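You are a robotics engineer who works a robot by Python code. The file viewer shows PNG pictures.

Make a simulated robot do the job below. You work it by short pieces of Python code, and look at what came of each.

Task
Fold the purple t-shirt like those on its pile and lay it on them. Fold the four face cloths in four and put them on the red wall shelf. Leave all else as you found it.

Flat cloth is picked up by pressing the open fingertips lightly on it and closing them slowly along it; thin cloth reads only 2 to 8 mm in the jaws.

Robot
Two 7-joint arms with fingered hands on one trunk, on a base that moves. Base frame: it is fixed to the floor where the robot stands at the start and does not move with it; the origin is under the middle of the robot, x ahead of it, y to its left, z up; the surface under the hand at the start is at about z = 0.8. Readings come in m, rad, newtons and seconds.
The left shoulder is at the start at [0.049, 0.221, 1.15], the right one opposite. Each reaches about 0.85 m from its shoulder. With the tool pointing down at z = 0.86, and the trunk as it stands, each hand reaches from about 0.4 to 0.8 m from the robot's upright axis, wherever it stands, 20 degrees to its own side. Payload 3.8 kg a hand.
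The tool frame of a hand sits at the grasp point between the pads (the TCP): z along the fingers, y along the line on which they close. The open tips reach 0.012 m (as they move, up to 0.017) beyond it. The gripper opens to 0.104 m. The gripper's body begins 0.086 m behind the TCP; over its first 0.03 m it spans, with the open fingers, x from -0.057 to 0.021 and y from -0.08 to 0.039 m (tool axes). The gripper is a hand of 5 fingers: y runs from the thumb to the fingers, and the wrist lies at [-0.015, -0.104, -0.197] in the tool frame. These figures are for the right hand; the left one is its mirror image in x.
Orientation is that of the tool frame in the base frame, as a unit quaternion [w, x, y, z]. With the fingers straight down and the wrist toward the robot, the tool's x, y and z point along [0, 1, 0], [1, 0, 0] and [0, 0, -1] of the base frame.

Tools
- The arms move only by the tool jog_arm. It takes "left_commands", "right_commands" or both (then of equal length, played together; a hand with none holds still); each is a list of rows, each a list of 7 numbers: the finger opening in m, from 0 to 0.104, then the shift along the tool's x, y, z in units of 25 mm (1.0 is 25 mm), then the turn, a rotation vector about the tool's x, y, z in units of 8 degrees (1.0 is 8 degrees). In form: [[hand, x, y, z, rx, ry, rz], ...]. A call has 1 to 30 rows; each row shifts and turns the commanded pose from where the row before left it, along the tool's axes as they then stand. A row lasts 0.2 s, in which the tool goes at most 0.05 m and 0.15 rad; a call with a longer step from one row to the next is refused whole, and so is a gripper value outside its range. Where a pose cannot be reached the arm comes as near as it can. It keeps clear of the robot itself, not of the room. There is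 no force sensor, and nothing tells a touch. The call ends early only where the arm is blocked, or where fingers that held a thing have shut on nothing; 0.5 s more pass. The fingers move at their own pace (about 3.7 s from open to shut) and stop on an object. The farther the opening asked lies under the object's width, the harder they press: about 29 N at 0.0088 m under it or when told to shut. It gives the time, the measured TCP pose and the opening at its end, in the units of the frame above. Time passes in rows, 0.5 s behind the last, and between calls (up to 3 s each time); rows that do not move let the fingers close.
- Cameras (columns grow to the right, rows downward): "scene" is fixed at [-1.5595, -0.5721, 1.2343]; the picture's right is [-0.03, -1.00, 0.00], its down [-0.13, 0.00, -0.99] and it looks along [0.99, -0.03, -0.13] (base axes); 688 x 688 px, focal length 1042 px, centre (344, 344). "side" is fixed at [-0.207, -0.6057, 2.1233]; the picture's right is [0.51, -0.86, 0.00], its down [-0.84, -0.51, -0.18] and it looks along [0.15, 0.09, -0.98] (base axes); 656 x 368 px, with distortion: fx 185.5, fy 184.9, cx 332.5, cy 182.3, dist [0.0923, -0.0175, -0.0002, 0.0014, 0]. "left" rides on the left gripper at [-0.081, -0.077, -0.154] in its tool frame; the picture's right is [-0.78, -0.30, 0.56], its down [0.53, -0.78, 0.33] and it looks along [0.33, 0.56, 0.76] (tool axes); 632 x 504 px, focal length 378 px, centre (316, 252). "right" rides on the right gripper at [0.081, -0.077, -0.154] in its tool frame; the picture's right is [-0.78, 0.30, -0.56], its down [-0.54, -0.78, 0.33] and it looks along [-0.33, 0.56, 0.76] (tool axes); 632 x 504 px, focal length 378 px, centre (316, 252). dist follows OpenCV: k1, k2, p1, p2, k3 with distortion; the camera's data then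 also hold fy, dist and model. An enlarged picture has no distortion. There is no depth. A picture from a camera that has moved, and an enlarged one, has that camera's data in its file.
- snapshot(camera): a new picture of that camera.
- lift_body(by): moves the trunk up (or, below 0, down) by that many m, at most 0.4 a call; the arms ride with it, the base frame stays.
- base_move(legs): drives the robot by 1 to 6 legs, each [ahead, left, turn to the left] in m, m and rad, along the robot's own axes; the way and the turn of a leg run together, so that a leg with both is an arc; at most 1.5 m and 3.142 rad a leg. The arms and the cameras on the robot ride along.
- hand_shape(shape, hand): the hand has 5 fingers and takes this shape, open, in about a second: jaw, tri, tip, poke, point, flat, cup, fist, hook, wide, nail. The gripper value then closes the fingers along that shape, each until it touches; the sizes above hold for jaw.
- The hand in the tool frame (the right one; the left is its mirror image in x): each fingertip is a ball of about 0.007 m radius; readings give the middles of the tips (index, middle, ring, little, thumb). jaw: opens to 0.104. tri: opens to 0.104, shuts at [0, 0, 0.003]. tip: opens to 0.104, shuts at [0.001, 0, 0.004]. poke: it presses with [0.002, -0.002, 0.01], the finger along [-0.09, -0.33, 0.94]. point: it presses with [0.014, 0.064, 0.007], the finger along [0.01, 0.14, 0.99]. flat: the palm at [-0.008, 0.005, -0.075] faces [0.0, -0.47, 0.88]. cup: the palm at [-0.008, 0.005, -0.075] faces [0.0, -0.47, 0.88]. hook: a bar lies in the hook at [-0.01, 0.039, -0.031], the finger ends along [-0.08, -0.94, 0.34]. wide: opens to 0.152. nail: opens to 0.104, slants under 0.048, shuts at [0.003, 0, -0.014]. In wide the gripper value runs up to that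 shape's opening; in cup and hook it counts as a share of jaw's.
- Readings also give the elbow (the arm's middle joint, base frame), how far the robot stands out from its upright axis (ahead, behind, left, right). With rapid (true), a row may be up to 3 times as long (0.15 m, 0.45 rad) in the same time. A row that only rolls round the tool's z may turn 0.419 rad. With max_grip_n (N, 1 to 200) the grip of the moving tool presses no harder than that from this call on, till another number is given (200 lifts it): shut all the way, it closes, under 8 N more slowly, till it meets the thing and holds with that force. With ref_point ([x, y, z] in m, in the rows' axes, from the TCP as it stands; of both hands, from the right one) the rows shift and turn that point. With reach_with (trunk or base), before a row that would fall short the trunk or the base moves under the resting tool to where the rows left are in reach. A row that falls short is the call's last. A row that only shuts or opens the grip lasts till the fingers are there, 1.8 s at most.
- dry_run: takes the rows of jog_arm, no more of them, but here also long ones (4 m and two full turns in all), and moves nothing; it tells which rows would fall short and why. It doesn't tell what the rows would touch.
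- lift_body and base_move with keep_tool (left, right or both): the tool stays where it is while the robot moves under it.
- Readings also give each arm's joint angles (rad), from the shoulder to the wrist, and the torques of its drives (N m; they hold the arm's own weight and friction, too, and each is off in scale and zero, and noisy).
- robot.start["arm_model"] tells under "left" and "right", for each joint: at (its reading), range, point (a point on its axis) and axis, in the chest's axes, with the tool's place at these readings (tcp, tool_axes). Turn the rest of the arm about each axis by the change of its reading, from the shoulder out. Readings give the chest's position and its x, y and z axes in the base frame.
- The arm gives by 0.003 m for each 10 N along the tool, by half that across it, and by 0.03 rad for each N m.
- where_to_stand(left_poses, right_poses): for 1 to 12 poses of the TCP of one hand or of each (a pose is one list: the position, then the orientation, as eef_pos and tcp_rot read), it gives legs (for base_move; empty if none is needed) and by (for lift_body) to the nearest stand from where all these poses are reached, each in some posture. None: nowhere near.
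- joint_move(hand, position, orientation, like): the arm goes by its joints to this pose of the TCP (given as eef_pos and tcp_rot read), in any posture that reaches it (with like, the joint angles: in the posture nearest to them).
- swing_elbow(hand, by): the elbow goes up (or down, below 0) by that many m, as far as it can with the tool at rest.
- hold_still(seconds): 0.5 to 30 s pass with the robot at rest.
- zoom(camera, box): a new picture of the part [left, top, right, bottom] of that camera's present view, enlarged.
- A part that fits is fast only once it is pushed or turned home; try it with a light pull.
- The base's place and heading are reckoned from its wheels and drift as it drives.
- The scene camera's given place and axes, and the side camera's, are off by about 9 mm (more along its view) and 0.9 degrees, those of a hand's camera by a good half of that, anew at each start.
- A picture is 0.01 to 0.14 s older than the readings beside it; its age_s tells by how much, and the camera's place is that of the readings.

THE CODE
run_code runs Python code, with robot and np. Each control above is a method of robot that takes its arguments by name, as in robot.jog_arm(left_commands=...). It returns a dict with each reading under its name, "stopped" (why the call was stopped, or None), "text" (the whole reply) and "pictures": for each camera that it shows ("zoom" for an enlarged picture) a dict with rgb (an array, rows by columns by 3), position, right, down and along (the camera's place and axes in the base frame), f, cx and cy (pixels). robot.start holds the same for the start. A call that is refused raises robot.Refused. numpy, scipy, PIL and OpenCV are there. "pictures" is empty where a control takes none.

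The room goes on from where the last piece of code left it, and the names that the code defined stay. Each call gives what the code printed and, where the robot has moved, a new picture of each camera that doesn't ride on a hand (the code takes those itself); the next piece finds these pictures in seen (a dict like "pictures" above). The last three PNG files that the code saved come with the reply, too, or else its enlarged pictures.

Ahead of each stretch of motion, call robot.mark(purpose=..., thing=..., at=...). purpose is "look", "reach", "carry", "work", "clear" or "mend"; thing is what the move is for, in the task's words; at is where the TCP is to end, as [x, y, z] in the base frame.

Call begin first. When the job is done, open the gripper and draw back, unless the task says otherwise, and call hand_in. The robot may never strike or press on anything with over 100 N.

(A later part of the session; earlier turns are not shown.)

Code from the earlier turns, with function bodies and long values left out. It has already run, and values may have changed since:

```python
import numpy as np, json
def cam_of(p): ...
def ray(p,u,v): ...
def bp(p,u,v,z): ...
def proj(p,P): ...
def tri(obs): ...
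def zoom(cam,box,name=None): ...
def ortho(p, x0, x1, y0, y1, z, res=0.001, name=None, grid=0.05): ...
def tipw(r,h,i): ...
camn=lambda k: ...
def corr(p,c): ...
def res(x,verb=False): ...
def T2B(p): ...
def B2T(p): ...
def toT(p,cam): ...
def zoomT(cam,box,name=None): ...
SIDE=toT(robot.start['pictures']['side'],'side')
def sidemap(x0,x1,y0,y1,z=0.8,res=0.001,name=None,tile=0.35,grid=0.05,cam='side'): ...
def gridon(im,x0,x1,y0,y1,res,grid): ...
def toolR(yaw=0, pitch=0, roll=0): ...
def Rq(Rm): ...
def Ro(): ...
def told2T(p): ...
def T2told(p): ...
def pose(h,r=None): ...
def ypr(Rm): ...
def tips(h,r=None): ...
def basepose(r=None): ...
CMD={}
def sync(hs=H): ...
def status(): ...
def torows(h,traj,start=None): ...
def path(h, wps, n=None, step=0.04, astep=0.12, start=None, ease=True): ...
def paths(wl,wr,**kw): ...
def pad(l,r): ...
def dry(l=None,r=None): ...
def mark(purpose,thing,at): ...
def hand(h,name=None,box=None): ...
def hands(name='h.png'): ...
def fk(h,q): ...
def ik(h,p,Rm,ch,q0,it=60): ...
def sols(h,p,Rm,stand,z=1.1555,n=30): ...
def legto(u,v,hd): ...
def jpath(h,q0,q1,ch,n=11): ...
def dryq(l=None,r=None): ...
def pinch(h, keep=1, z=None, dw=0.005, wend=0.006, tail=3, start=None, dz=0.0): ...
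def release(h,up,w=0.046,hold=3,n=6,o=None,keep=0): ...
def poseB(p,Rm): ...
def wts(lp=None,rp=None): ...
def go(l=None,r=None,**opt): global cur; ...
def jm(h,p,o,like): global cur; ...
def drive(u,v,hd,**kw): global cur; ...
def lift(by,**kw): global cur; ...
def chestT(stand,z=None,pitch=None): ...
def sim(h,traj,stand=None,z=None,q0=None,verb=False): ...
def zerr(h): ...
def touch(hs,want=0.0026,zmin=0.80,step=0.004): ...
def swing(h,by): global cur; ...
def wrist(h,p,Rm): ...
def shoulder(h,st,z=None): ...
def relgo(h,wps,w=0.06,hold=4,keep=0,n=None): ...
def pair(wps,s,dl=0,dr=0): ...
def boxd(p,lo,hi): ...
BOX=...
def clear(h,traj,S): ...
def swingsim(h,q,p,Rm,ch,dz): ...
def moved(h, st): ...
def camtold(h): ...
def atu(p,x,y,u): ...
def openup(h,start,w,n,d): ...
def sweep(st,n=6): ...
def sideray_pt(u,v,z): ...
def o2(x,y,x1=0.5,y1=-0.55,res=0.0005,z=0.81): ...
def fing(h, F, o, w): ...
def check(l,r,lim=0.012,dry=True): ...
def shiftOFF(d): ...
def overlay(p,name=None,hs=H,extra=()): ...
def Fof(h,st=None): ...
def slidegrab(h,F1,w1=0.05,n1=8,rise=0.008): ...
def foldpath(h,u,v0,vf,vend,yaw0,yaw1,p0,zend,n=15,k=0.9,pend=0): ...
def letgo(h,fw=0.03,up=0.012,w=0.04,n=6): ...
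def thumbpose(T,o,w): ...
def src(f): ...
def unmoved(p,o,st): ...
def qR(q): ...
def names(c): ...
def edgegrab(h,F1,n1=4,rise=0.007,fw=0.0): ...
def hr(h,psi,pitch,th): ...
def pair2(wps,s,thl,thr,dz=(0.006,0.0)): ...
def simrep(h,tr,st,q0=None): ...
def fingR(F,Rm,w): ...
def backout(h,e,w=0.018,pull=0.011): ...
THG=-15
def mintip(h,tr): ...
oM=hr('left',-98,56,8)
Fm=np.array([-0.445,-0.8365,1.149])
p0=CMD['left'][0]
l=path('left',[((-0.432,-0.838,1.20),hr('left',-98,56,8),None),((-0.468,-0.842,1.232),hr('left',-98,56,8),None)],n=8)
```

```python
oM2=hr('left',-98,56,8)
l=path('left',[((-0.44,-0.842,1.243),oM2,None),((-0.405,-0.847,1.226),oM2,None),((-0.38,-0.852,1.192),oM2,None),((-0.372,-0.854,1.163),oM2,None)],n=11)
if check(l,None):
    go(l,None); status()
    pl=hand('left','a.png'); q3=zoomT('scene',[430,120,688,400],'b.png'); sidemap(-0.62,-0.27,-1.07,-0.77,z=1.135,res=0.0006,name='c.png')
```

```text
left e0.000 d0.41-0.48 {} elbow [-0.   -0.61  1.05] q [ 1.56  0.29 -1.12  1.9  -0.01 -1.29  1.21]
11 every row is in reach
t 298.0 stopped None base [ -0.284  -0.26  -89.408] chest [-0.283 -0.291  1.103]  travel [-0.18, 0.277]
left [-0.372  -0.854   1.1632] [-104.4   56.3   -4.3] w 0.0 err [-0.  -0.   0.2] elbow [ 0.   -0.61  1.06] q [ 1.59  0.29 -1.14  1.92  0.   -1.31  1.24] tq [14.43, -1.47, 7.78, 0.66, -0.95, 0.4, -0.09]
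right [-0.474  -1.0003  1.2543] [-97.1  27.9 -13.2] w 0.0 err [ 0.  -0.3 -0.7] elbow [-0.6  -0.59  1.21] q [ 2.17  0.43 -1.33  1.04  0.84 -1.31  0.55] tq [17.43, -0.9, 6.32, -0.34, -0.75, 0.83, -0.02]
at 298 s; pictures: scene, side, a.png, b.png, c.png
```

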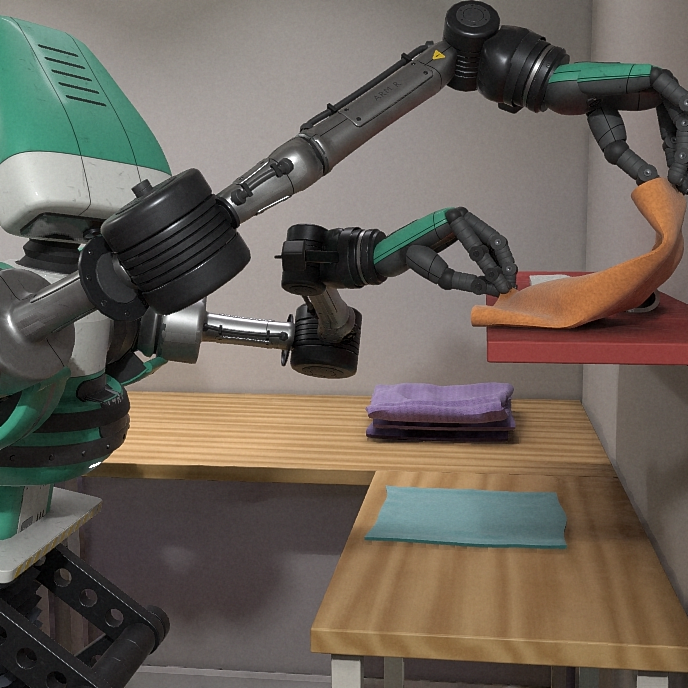

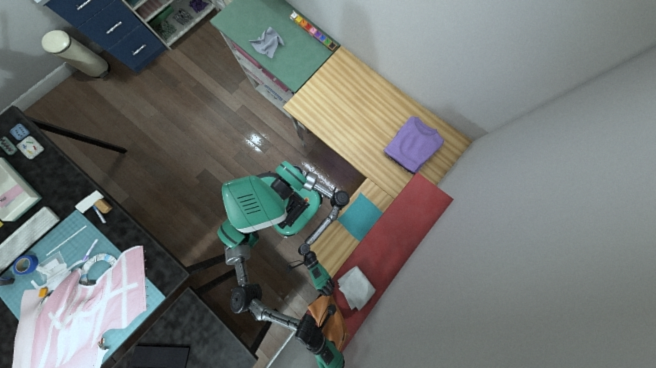

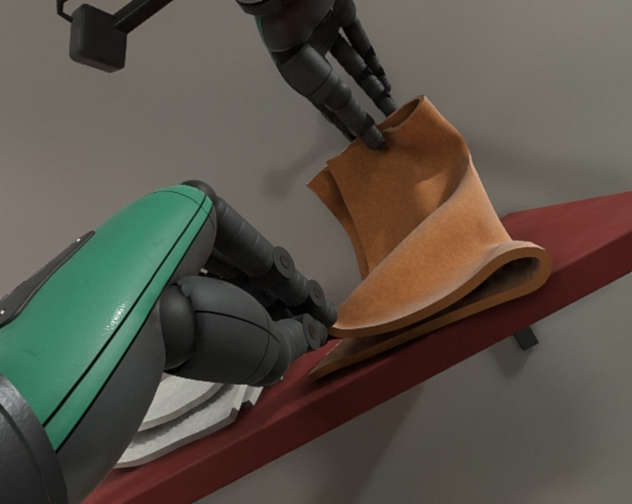

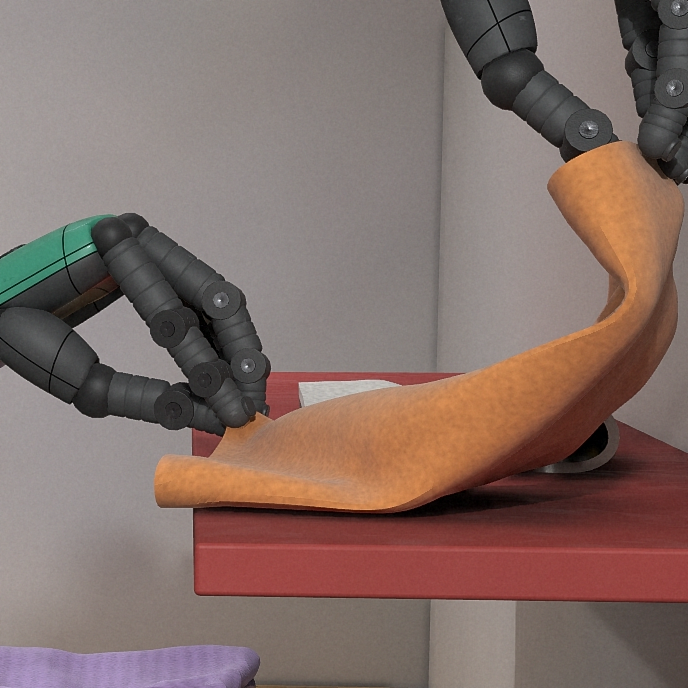

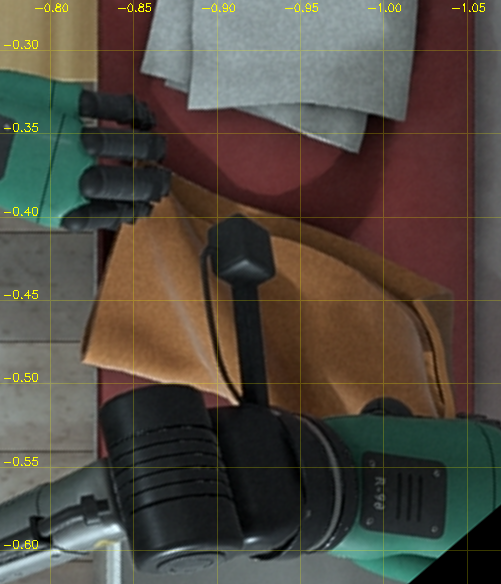

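```python
p0,R0,_=CMD['left']; e=np.array([0.2,0.98,0])
l=[(p0+e*0.002+[0,0,-0.004],R0,0.0),(p0+e*0.003+[0,0,-0.003],R0,0.016),(p0+e*0.005+[0,0,0.0],R0,0.016),(p0+e*0.012+[0,0,0.001],R0,0.016),(p0+e*0.028+[0,0,0.002],R0,0.016)]
l+=path('left',[((-0.355,-0.775,1.15),hr('left',-98,50,8),0.03),((-0.315,-0.755,1.02),hr('left',-98,42,4),0.06),fing('left',(-0.20,-0.80,0.905),(-99,42,0),0.09)],start=l[-1])
if check(l,None):
    mark('clear','orange face cloth',l[-1][0]); go(l,None); status()
    pr=hand('right','a.png'); q3=zoomT('scene',[430,120,688,400],'b.png'); sidemap(-0.62,-0.27,-1.07,-0.77,z=1.135,res=0.0006,name='c.png')
```

```text
left e0.000 d0.28-0.41 {} elbow [ 0.17 -0.47  0.98] q [ 1.1   1.   -1.46  2.38 -0.4  -1.21  1.56]
18 every row is in reach
t 302.1 stopped None base [ -0.284  -0.26  -89.408] chest [-0.283 -0.291  1.104]  travel [-0.18, 0.277]
left [-0.1935 -0.7596  0.8722] [-99.4  42.   -0.3] w 0.093 err [ 0.  -0.3 -0.8] elbow [ 0.17 -0.47  0.99] q [ 1.1   1.   -1.47  2.39 -0.41 -1.21  1.57] tq [8.85, 2.57, 6.47, 3.3, -1.11, 0.01, -0.03]
right [-0.4738 -1.0002  1.2543] [-97.1  27.9 -13.2] w 0.0 err [ 0.2 -0.2 -0.7] elbow [-0.6  -0.59  1.21] q [ 2.17  0.43 -1.33  1.04  0.84 -1.31  0.55] tq [17.46, -1.11, 6.34, -0.53, -0.75, 0.76, -0.01]
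at 302 s; pictures: scene, side, a.png, b.png, c.png
```

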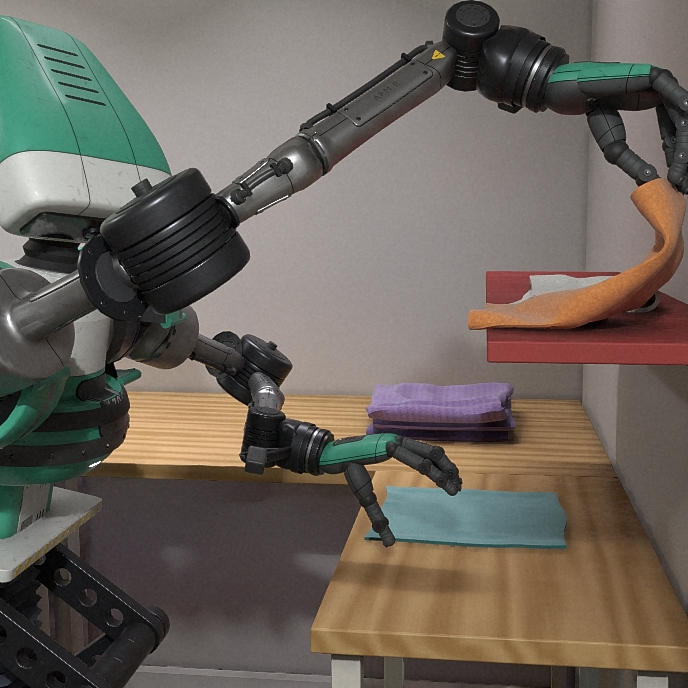

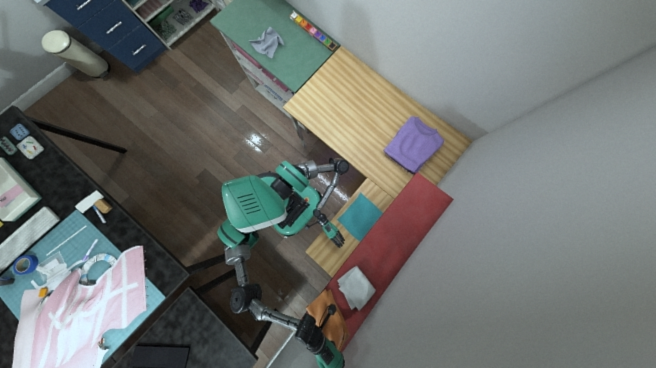

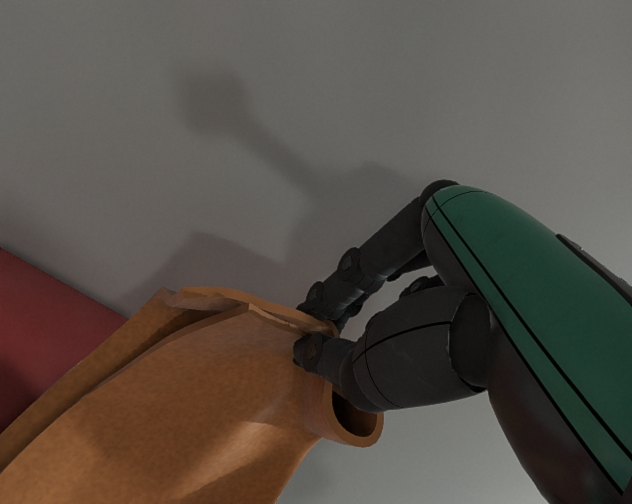

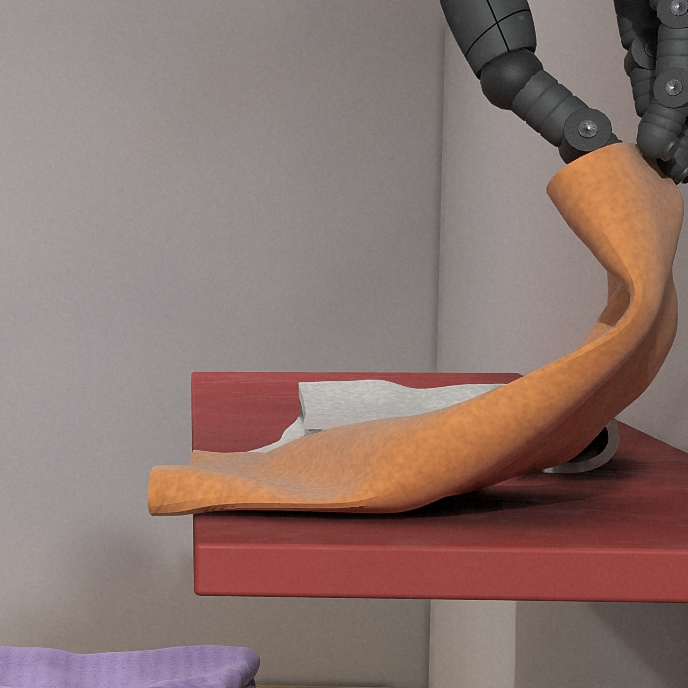

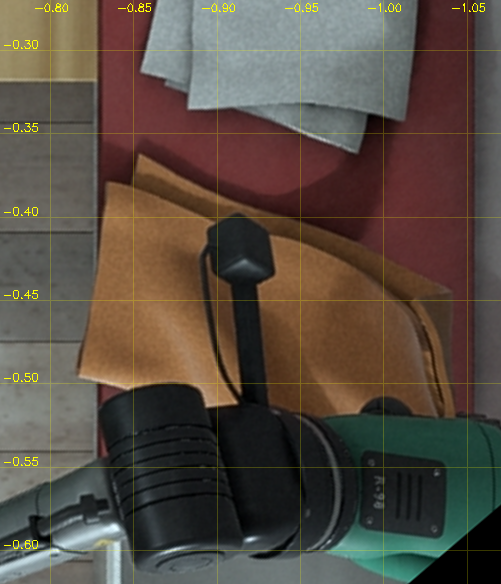

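```python
r=path('right',[((-0.463,-0.96,1.248),hr('right',-93,35,THG),None),((-0.45,-0.91,1.228),hr('right',-97,45,THG),None),((-0.441,-0.876,1.195),hr('right',-100,52,THG),None),((-0.438,-0.864,1.172),hr('right',-101,55,THG),None)],n=11)
if check(None,r):
    mark('work','orange face cloth',r[-1][0]); go(None,r); status()
    pr=hand('right','a.png'); q3=zoomT('scene',[430,180,688,400],'b.png'); sidemap(-0.62,-0.27,-1.07,-0.77,z=1.14,res=0.0006,name='c.png')
```

```text
right e0.000 d0.37-0.56 {} elbow [-0.67 -0.56  1.16] q [ 2.05  0.72 -1.55  2.05  0.21 -1.75  1.32]
11 every row is in reach
t 304.8 stopped None base [ -0.284  -0.26  -89.408] chest [-0.283 -0.291  1.103]  travel [-0.18, 0.277]
left [-0.1937 -0.7596  0.873 ] [-99.3  42.   -0.2] w 0.0927 err [-0.2 -0.3 -0. ] elbow [ 0.17 -0.47  0.99] q [ 1.1   1.   -1.47  2.4  -0.4  -1.21  1.56] tq [9.16, 2.79, 6.31, 3.47, -1.12, 0.12, -0.02]
right [-0.4377 -0.8641  1.1715] [-113.4   55.8   -8.5] w 0.0 err [ 0.3 -0.1 -0.5] elbow [-0.67 -0.56  1.16] q [ 2.05  0.73 -1.54  2.07  0.22 -1.76  1.32] tq [13.12, -1.23, 8.03, -2.11, -1.16, 0.13, 0.01]
at 305 s; pictures: scene, side, a.png, b.png, c.png
```

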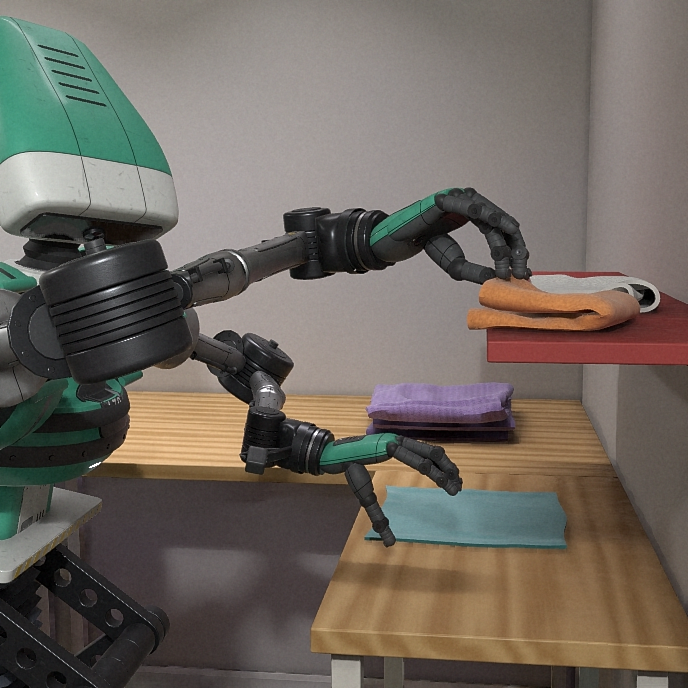

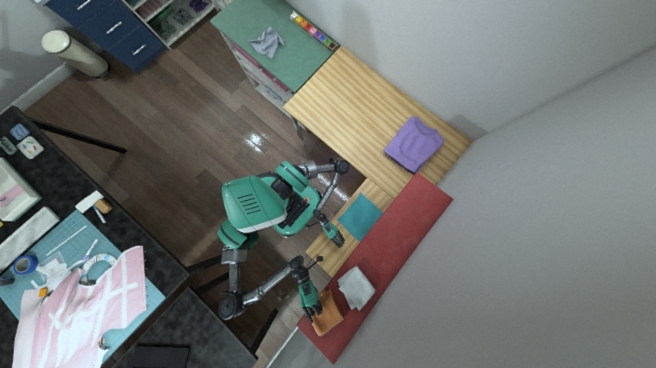

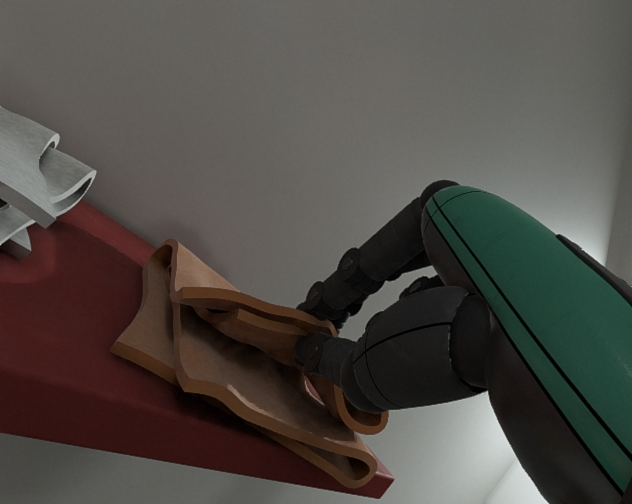

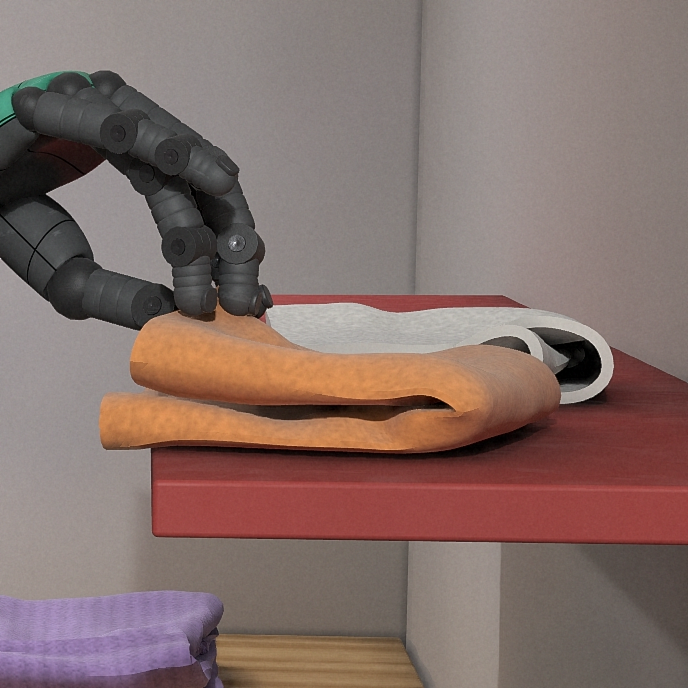

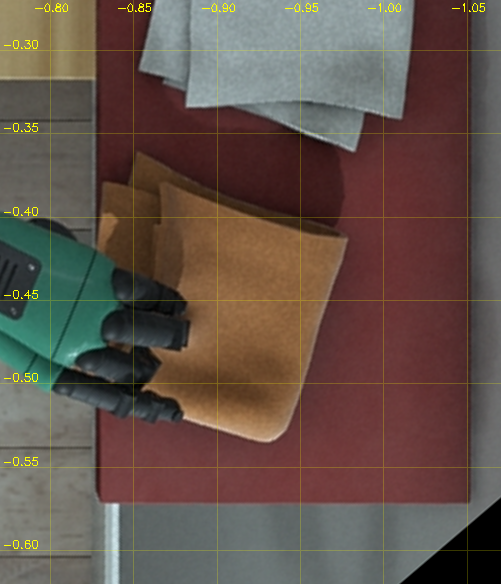

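```python
p0,R0,_=CMD['right']; e=np.array([0.2,0.98,0]); p1=p0+[0.006,0.004,-0.007]
r=[((p0+p1)/2,R0,0.0),(p1,R0,0.0),(p1+[0,0,0.002],R0,0.02),(p1+e*0.002+[0,0,0.005],R0,0.02),(p1+e*0.007+[0,0,0.006],R0,0.02),(p1+e*0.02+[0,0,0.006],R0,0.02),(p1+e*0.036+[0,0,0.008],R0,0.02)]
r+=path('right',[(p1+e*0.046+[0,0,0.035],hr('right',-102,45,-10),0.03),((-0.435,-0.862,1.21),(-104,15,0),0.03),((-0.44,-0.882,1.187),(-104,2,0),0.03)],start=r[-1])
if check(None,r):
    mark('clear','orange face cloth',r[-1][0]); go(None,r); status()
    pr=hand('right','a.png'); q3=zoomT('scene',[430,180,688,400],'b.png'); sidemap(-0.62,-0.27,-1.07,-0.77,z=1.14,res=0.0006,name='c.png')
```

```text
right e0.000 d0.35-0.53 {} elbow [-0.62 -0.57  1.2 ] q [ 2.15  0.52 -1.27  1.28  1.17 -1.75  0.9 ]
19 every row is in reach
t 309.2 stopped None base [ -0.284  -0.26  -89.408] chest [-0.283 -0.29   1.105]  travel [-0.18, 0.277]
left [-0.1937 -0.7595  0.8729] [-99.3  42.   -0.2] w 0.0927 err [-0.2 -0.2 -0.1] elbow [ 0.17 -0.47  0.99] q [ 1.1   1.   -1.48  2.39 -0.41 -1.21  1.57] tq [9.01, 2.66, 6.23, 3.38, -1.05, 0.06, -0.01]
right [-0.4398 -0.882   1.1864] [-104.     2.1   -0.1] w 0.0304 err [ 0.2 -0.  -0.6] elbow [-0.62 -0.59  1.19] q [ 2.06  0.51 -1.14  1.32  1.07 -1.82  0.88] tq [15.55, -0.14, 6.62, -0.15, -0.62, 0.59, -0.01]
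at 309 s; pictures: scene, side, a.png, b.png, c.png
```

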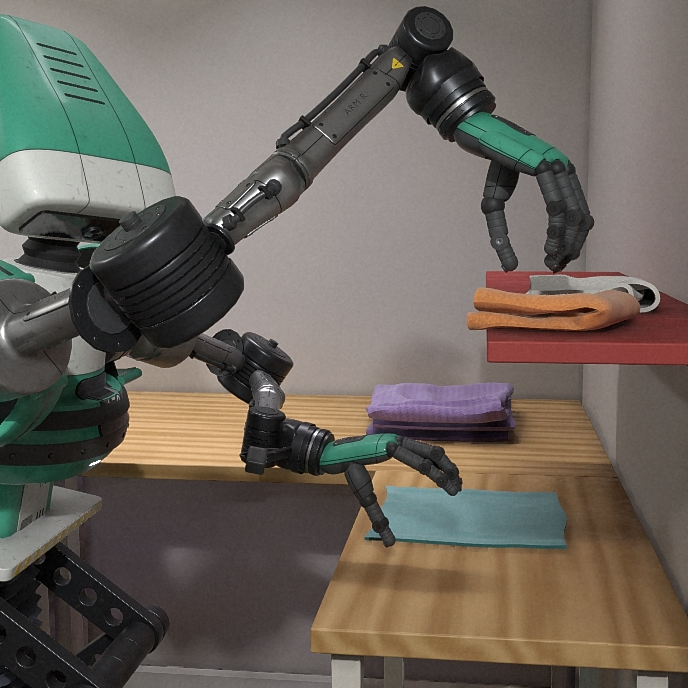

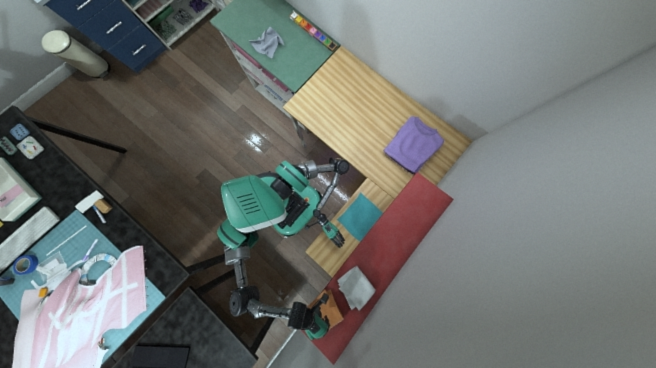

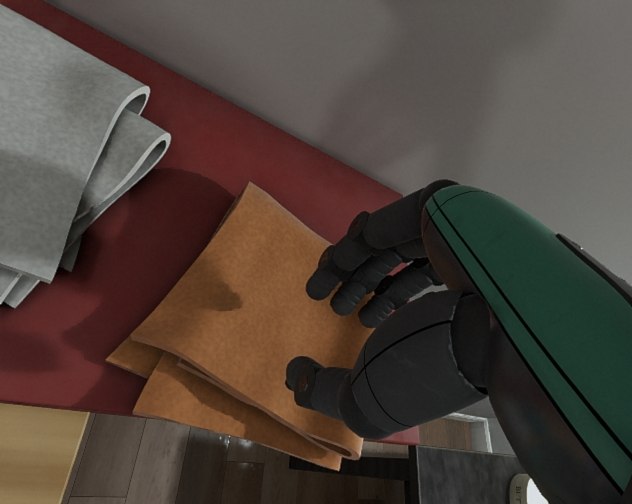

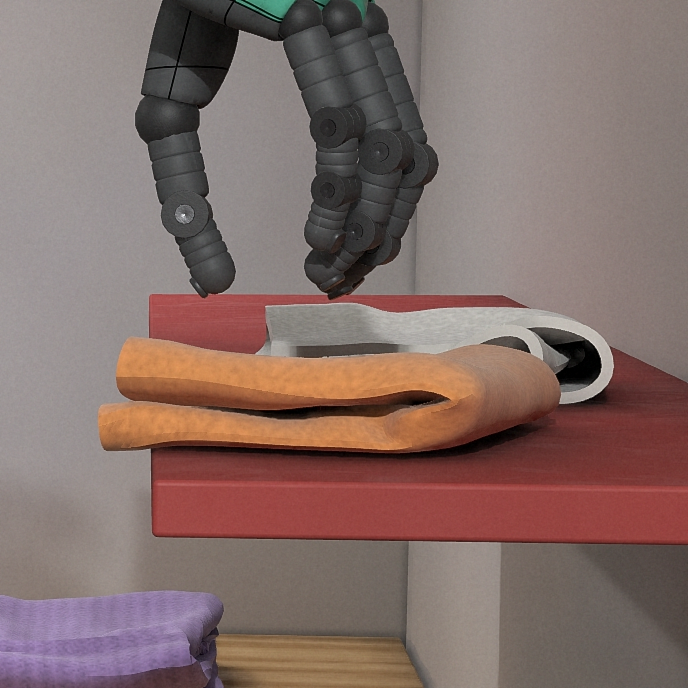

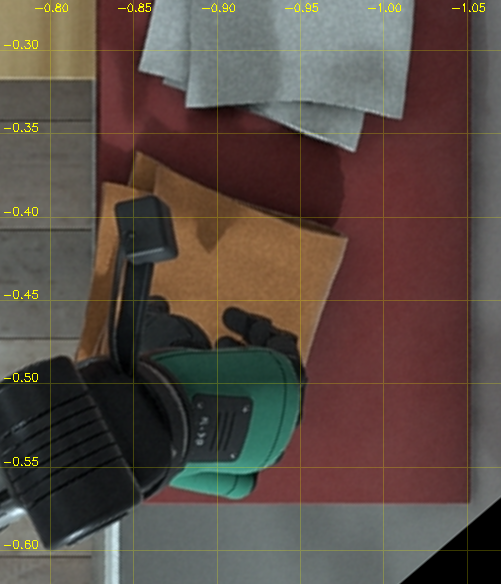

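```python
h='right'
tr=path(h,[((-0.441,-0.884,1.1525),(-104,1,0),0.03)],n=4)
mark('work','orange face cloth',(-0.462,-0.934,1.15)); go(None,tr)
touch([h],zmin=1.13,step=0.003,want=0.0022)
p0=CMD[h][0]
tr=path(h,[((-0.462,-0.934,p0[2]-0.0003),(-93,1,0),0.03)],n=8)
if check(None,tr): go(None,tr)
pr=hand('right','a.png'); q3=zoomT('scene',[430,180,688,400],'b.png'); status()
```

```text
touch [('right', np.float64(1.1502), np.float64(2.1))]
right e0.000 d0.52-0.56 {} elbow [-0.62 -0.58  1.18] q [ 2.04  0.52 -1.23  1.12  1.17 -1.56  0.6 ]
8 every row is in reach
t 313.6 stopped None base [ -0.284  -0.26  -89.408] chest [-0.283 -0.289  1.105]  travel [-0.18, 0.277]
left [-0.1935 -0.759   0.8732] [-99.3  42.   -0.2] w 0.0927 err [0.  0.3 0.2] elbow [ 0.17 -0.47  0.99] q [ 1.1   1.   -1.48  2.39 -0.41 -1.21  1.57] tq [8.8, 2.29, 6.21, 3.71, -1.06, 0.11, -0.03]
right [-0.4614 -0.9321  1.1506] [-93.2   1.2  -0.1] w 0.0295 err [0.6 1.9 2.8] elbow [-0.62 -0.59  1.17] q [ 2.    0.52 -1.14  1.15  1.11 -1.61  0.6 ] tq [13.9, 0.07, 5.15, 0.22, -0.5, 0.55, -0.06]
at 314 s; pictures: scene, side, a.png, b.png
```

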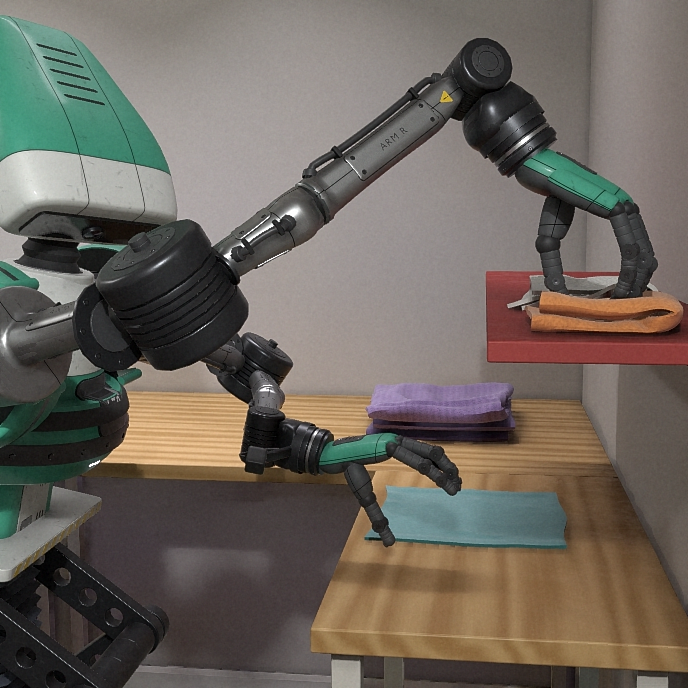

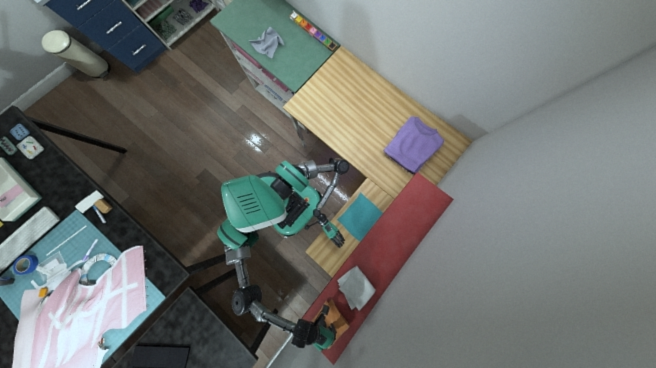

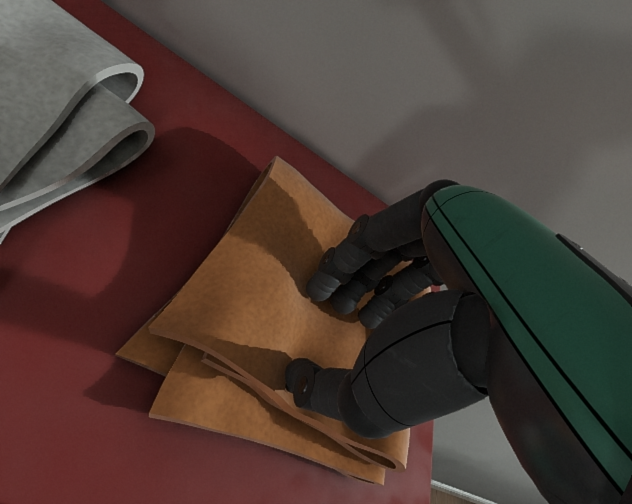

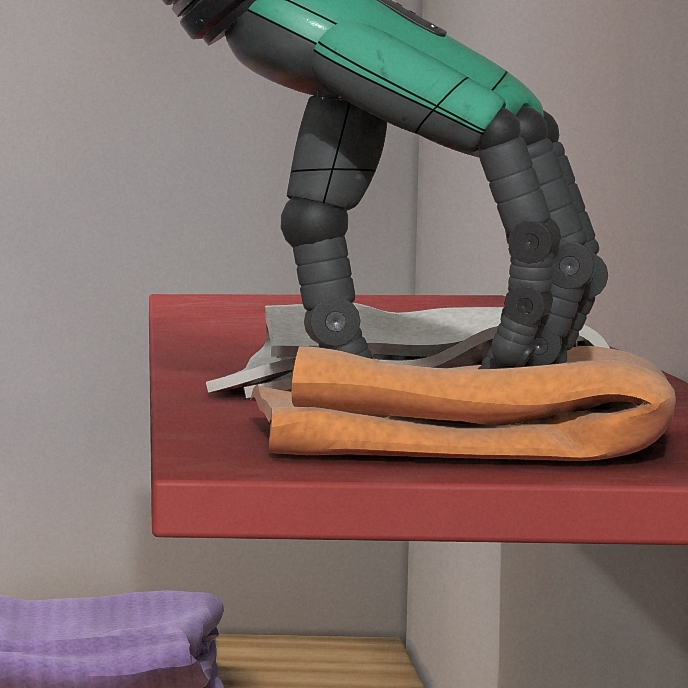

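```python
BOX['orangeS']=([-0.545,-1.02,1.127],[-0.385,-0.86,1.165])
h='right'; p0=CMD[h][0]
tr=path(h,[(p0+[0,0.003,0.03],(-93,4,0),0.03),((-0.43,-0.88,1.21),(-88,18,0),0.04)])
ST=np.array([0.035,-0.17,-90.])
if check(None,tr):
    mark('clear','orange face cloth',tr[-1][0]); go(None,tr)
    sw=sweep(ST); print(sw, moved('right',ST)[0], moved('left',ST)[0])
    if not sw or min(sw.values())>0.01:
        mark('reach','teal face cloth',moved('left',ST)[0]); drive(*ST); status()
        sidemap(-0.62,-0.15,-1.07,-0.77,z=1.145,res=0.0006,name='a.png'); sidemap(-0.15,0.25,-0.95,-0.6,z=0.802,res=0.0006,name='b.png')
        c_=proj(SIDE,tips('left').mean(0)); q1=zoomT('side',[c_[0]-30,c_[1]-22,c_[0]+30,c_[1]+22]); overlay(q1,'c.png')
```

```text
right e0.000 d0.48-0.56 {} elbow [-0.66 -0.56  1.17] q [ 2.02  0.68 -1.11  1.58  1.05 -1.54  0.76]
5 every row is in reach
{} [-0.11769537 -0.78880343  1.21      ] [ 0.11998147 -0.67057295  0.87302916]
t 317.7 stopped None base [  0.039  -0.173 -89.867] chest [ 0.037 -0.199  1.107]  travel [-0.182, 0.274]
left [ 0.1236 -0.6694  0.8725] [-99.7  41.9  -0.2] w 0.0927 err [0. 0. 0.] elbow [ 0.49 -0.38  0.99] q [ 1.09  1.   -1.48  2.38 -0.41 -1.2   1.57] tq [9.31, 1.92, 6.24, 3.33, -1.05, -0.08, -0.05]
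right [-0.1136 -0.7882  1.209 ] [-88.6  17.8   0.1] w 0.0415 err [0. 0. 0.] elbow [-0.35 -0.47  1.17] q [ 2.    0.68 -1.08  1.6   1.04 -1.56  0.77] tq [14.45, -0.67, 7.61, -1.06, -0.57, 0.85, -0.06]
at 318 s; pictures: scene, side, a.png, b.png, c.png
```

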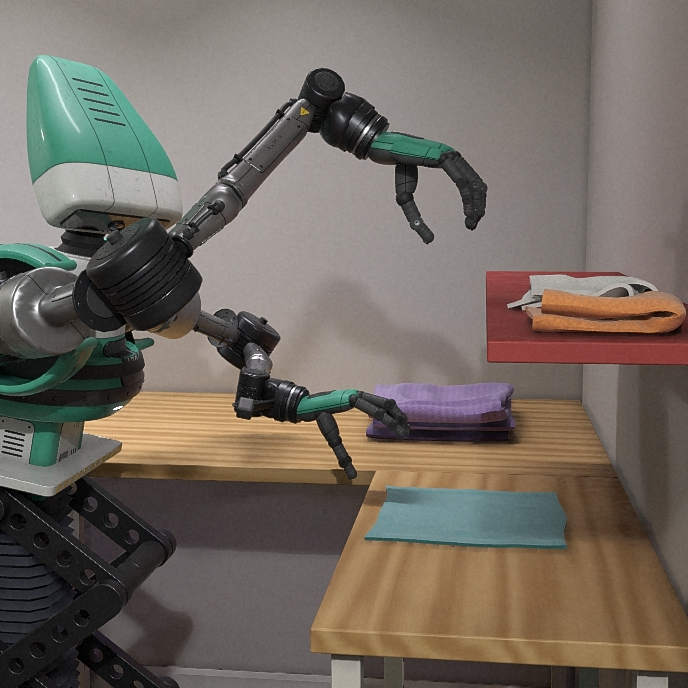

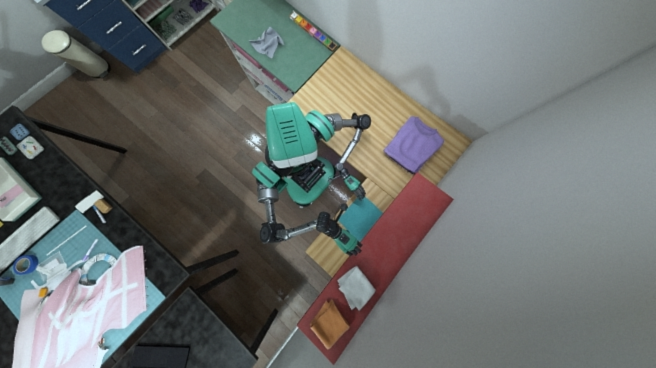

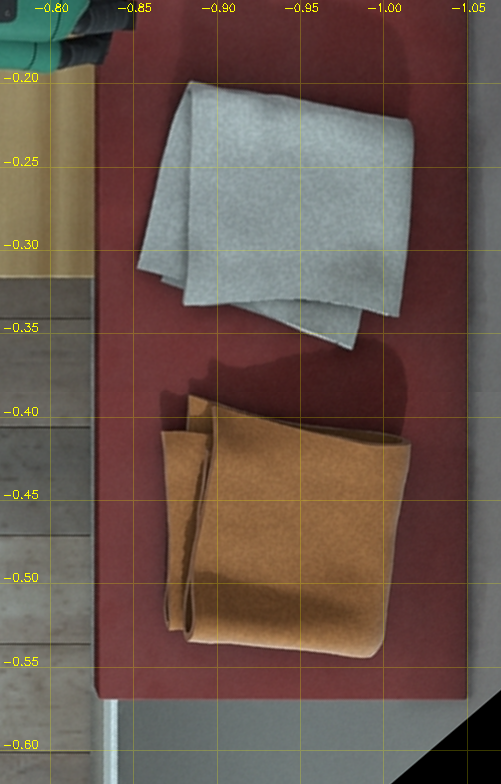

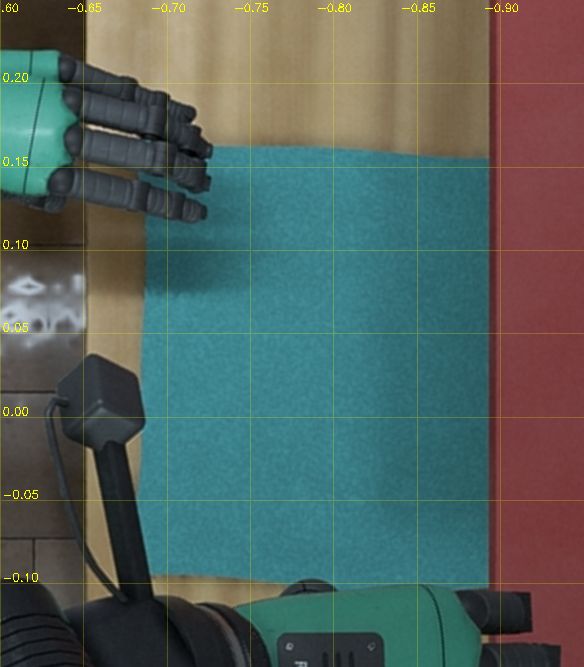

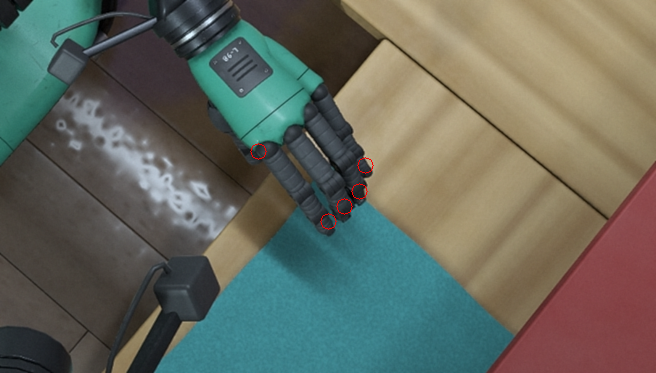

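```python
oLt=(-99,42,0); oRt=(-81,42,0)
preL=fing('left',(0.143,-0.703,0.835),oLt,0.09); preR=fing('right',(-0.071,-0.701,0.83),oRt,0.09)
r=path('right',[((-0.10,-0.745,1.16),(-86,20,0),0.05),((-0.085,-0.715,0.98),(-83,31,0),0.09),preR])
l=[CMD['left']]*(len(r)-8)+path('left',[preL],n=8)
if check(l,r):
    mark('reach','teal face cloth',preR[0]); go(l,r); status()
    c_=proj(SIDE,(tips('left').mean(0)+tips('right').mean(0))/2); q1=zoomT('side',[c_[0]-32,c_[1]-24,c_[0]+32,c_[1]+24]); overlay(q1,'a.png')
    q3=zoomT('scene',[290,430,450,590]); overlay(q3,'b.png')
```

```text
left e0.000 d0.29-0.32 {} elbow [ 0.5  -0.36  0.97] q [ 0.96  1.03 -1.54  2.27 -0.65 -1.13  1.73]
right e0.000 d0.29-0.46 {} elbow [-0.42 -0.36  0.98] q [ 1.01  1.06 -1.61  2.27 -0.67 -1.14  1.78]
15 every row is in reach
t 321.9 stopped None base [  0.039  -0.173 -89.867] chest [ 0.038 -0.198  1.107]  travel [-0.182, 0.274]
left [ 0.1499 -0.6626  0.803 ] [-99.2  41.9  -0.3] w 0.0927 err [ 0.5 -0.2 -0. ] elbow [ 0.5  -0.36  0.97] q [ 0.96  1.04 -1.53  2.27 -0.65 -1.12  1.73] tq [7.77, 3.31, 6.01, 3.98, -1.02, -0.14, -0.03]
right [-0.0774 -0.6611  0.7986] [-81.   41.9   0.3] w 0.0874 err [ 0.1 -0.8  0.6] elbow [-0.42 -0.36  0.98] q [ 0.99  1.06 -1.59  2.27 -0.66 -1.14  1.78] tq [8.22, 2.85, 6.27, 3.72, -1.11, -0.32, 0.0]
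at 322 s; pictures: scene, side, a.png, b.png
```

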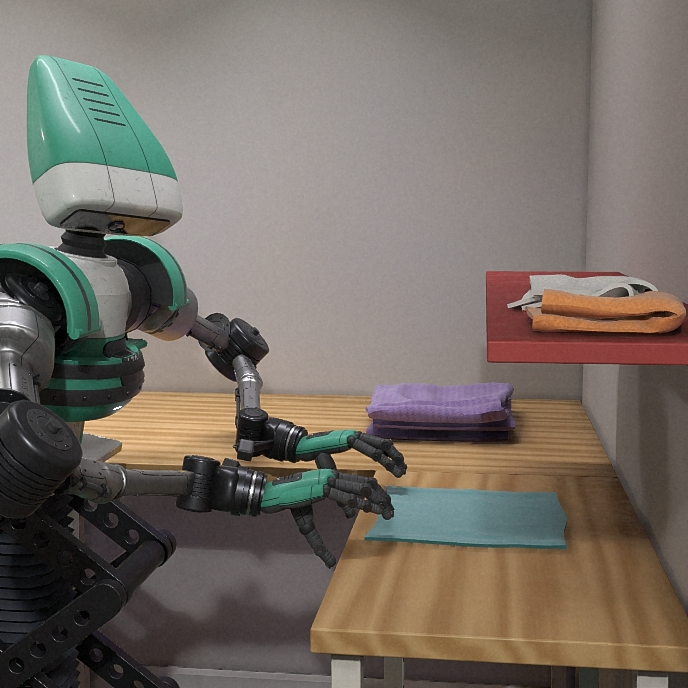

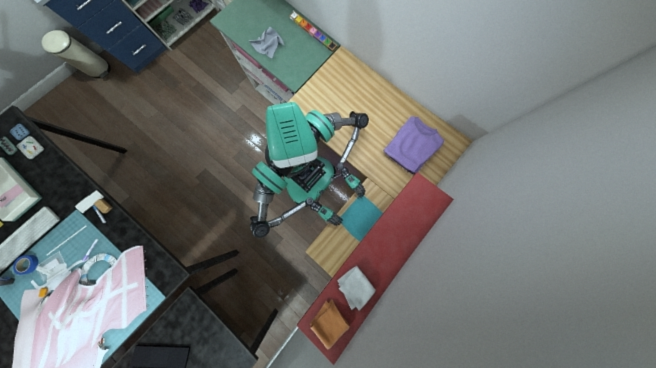

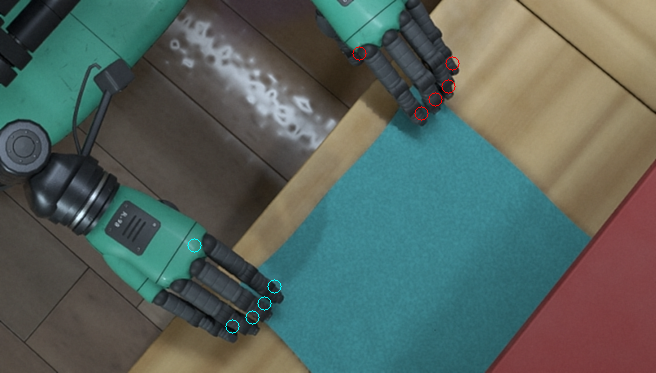

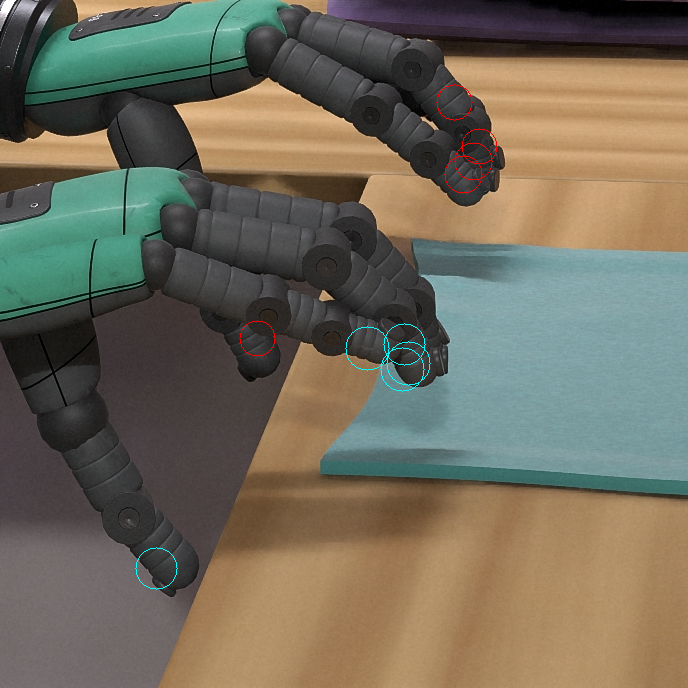

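```python
l=path('left',[fing('left',(0.143,-0.703,0.8095),oLt,0.09)],n=3); r=path('right',[fing('right',(-0.070,-0.695,0.8045),oRt,0.09)],n=3)
mark('reach','teal face cloth',r[-1][0]); go(l,r); touch(['left','right'],zmin=0.765,step=0.003,want=0.002); print(Fof('left'),Fof('right'))
l=edgegrab('left',(0.143,-0.655),n1=6,rise=0.009); r=edgegrab('right',(-0.070,-0.649),n1=6,rise=0.009)
if check(l,r):
    go(l,r); status()
    pl=hand('left','a.png',[230,220,470,420]); pr=hand('right','b.png',[170,220,410,420]); sidemap(-0.15,0.25,-0.95,-0.6,z=0.802,res=0.0006,name='c.png')
```

```text
touch [('left', np.float64(0.7771), np.float64(1.8)), ('right', np.float64(0.7705), np.float64(2.1))]
[ 0.143      -0.703       0.80727084] [-0.07       -0.695       0.80037084]
left e0.000 d0.30-0.33 {('wing', 'palm'): 0.028} elbow [ 0.5  -0.35  0.97] q [ 0.92  1.05 -1.51  2.35 -0.64 -1.17  1.68]
right e0.000 d0.30-0.33 {('wing', 'palm'): 0.03} elbow [-0.42 -0.35  0.97] q [ 0.92  1.08 -1.53  2.35 -0.68 -1.17  1.71]
27 every row is in reach
t 330.1 stopped None base [  0.039  -0.173 -89.867] chest [ 0.039 -0.199  1.106]  travel [-0.182, 0.274]
left [ 0.1445 -0.6456  0.8183] [-99.1  41.8  -0.1] w 0.0 err [0.1 0.3 0.2] elbow [ 0.5  -0.35  0.98] q [ 0.97  1.05 -1.55  2.35 -0.64 -1.17  1.7 ] tq [8.01, 2.99, 5.46, 4.28, -1.06, -0.11, -0.08]
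right [-0.0709 -0.6406  0.8114] [-81.   41.9   0.3] w 0.0 err [ 0.5 -0.7  0.2] elbow [-0.42 -0.36  0.98] q [ 0.99  1.07 -1.61  2.35 -0.67 -1.2   1.74] tq [7.77, 3.37, 5.9, 4.18, -0.95, -0.19, -0.05]
at 330 s; pictures: scene, side, a.png, b.png, c.png
```

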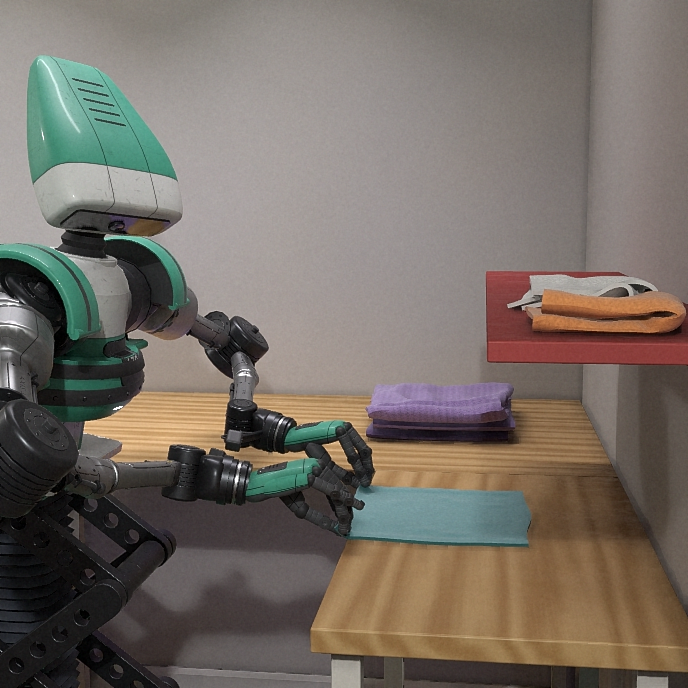

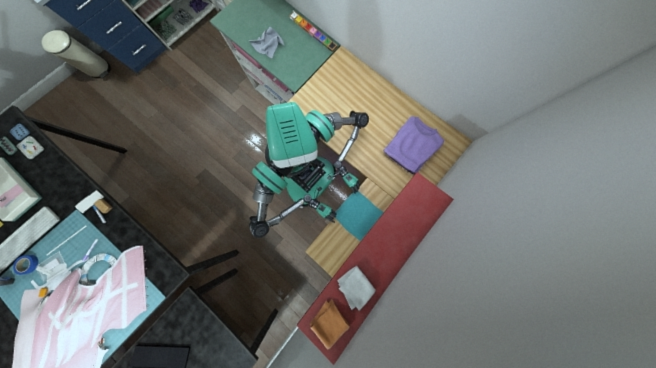

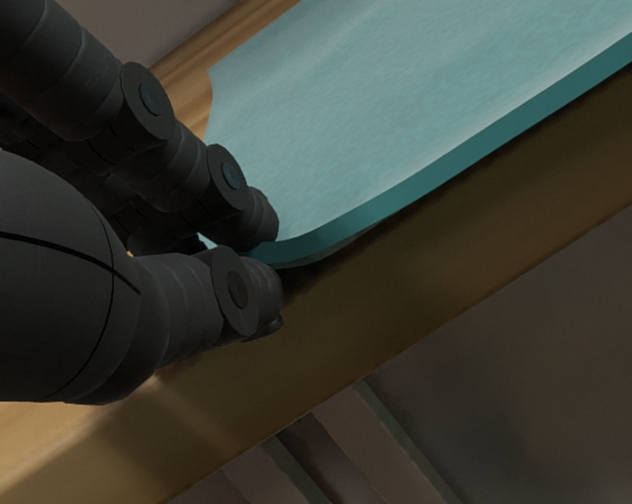

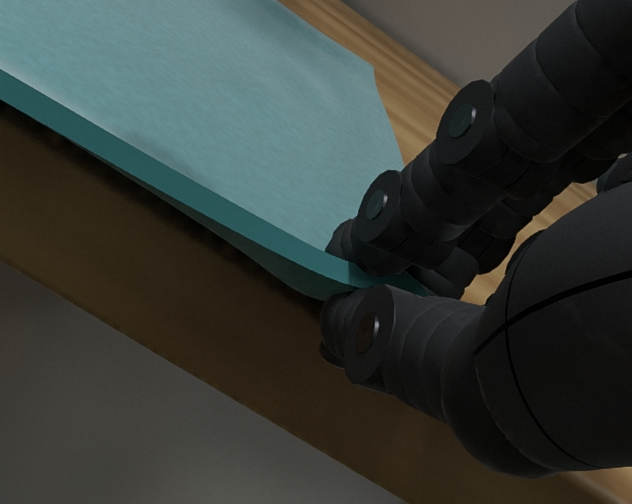

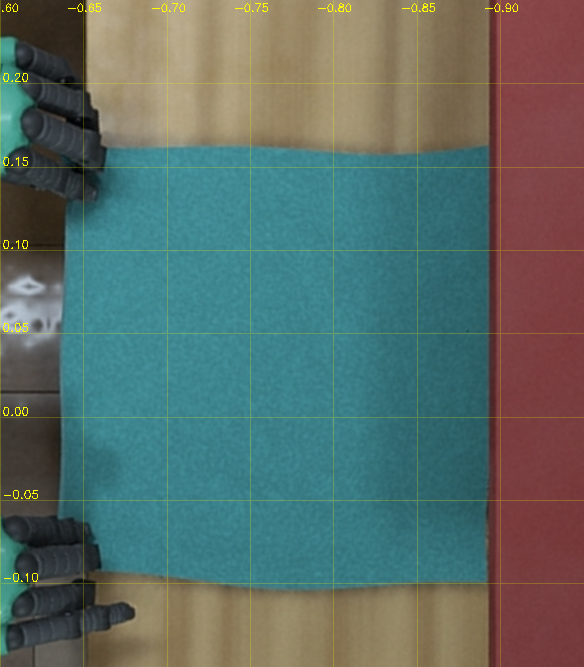

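```python
wl,wr=pair2([((0.037,-0.675,0.91),-90,26),((0.037,-0.668,1.02),-90,10),((0.037,-0.637,1.075),-90,2)],0.216,11,11)
l,r=paths(wl,wr,step=0.04)
ST=np.array([-0.28,-0.17,-90.])
if check(l,r):
    mark('carry','teal face cloth',r[-1][0]); go(l,r)
    sw=sweep(ST); print(sw)
    if not sw:
        mark('carry','teal face cloth',moved('right',ST)[0]); drive(*ST); status()
        c_=proj(SIDE,(tips('left').mean(0)+tips('right').mean(0))/2); q1=zoomT('side',[c_[0]-45,c_[1]-32,c_[0]+45,c_[1]+32]); overlay(q1,'a.png')
        q3=zoomT('scene',[220,280,480,640]); overlay(q3,'b.png')
```

```text
left e0.000 d0.27-0.34 {} elbow [ 0.47 -0.44  1.11] q [ 1.74  0.89 -0.97  2.18  1.28 -1.67  1.24]
right e0.000 d0.27-0.34 {} elbow [-0.4  -0.43  1.11] q [ 1.76  0.94 -1.02  2.2   1.3  -1.63  1.24]
10 every row is in reach
{}
t 335.5 stopped None base [ -0.286  -0.173 -89.981] chest [-0.283 -0.196  1.106]  travel [-0.181, 0.275]
left [-0.1781 -0.6342  1.0809] [-90.8   2.1 -11.2] w 0.0 err [0. 0. 0.] elbow [ 0.15 -0.44  1.11] q [ 1.73  0.89 -0.96  2.18  1.28 -1.67  1.23] tq [10.97, -0.04, 6.82, -1.58, -0.57, 0.58, -0.08]
right [-0.3943 -0.6348  1.0758] [-89.9   2.3  10.8] w 0.0 err [0. 0. 0.] elbow [-0.73 -0.43  1.11] q [ 1.76  0.93 -1.01  2.2   1.29 -1.64  1.24] tq [11.92, -0.16, 7.02, -2.35, -0.72, 0.32, -0.04]
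at 336 s; pictures: scene, side, a.png, b.png
```

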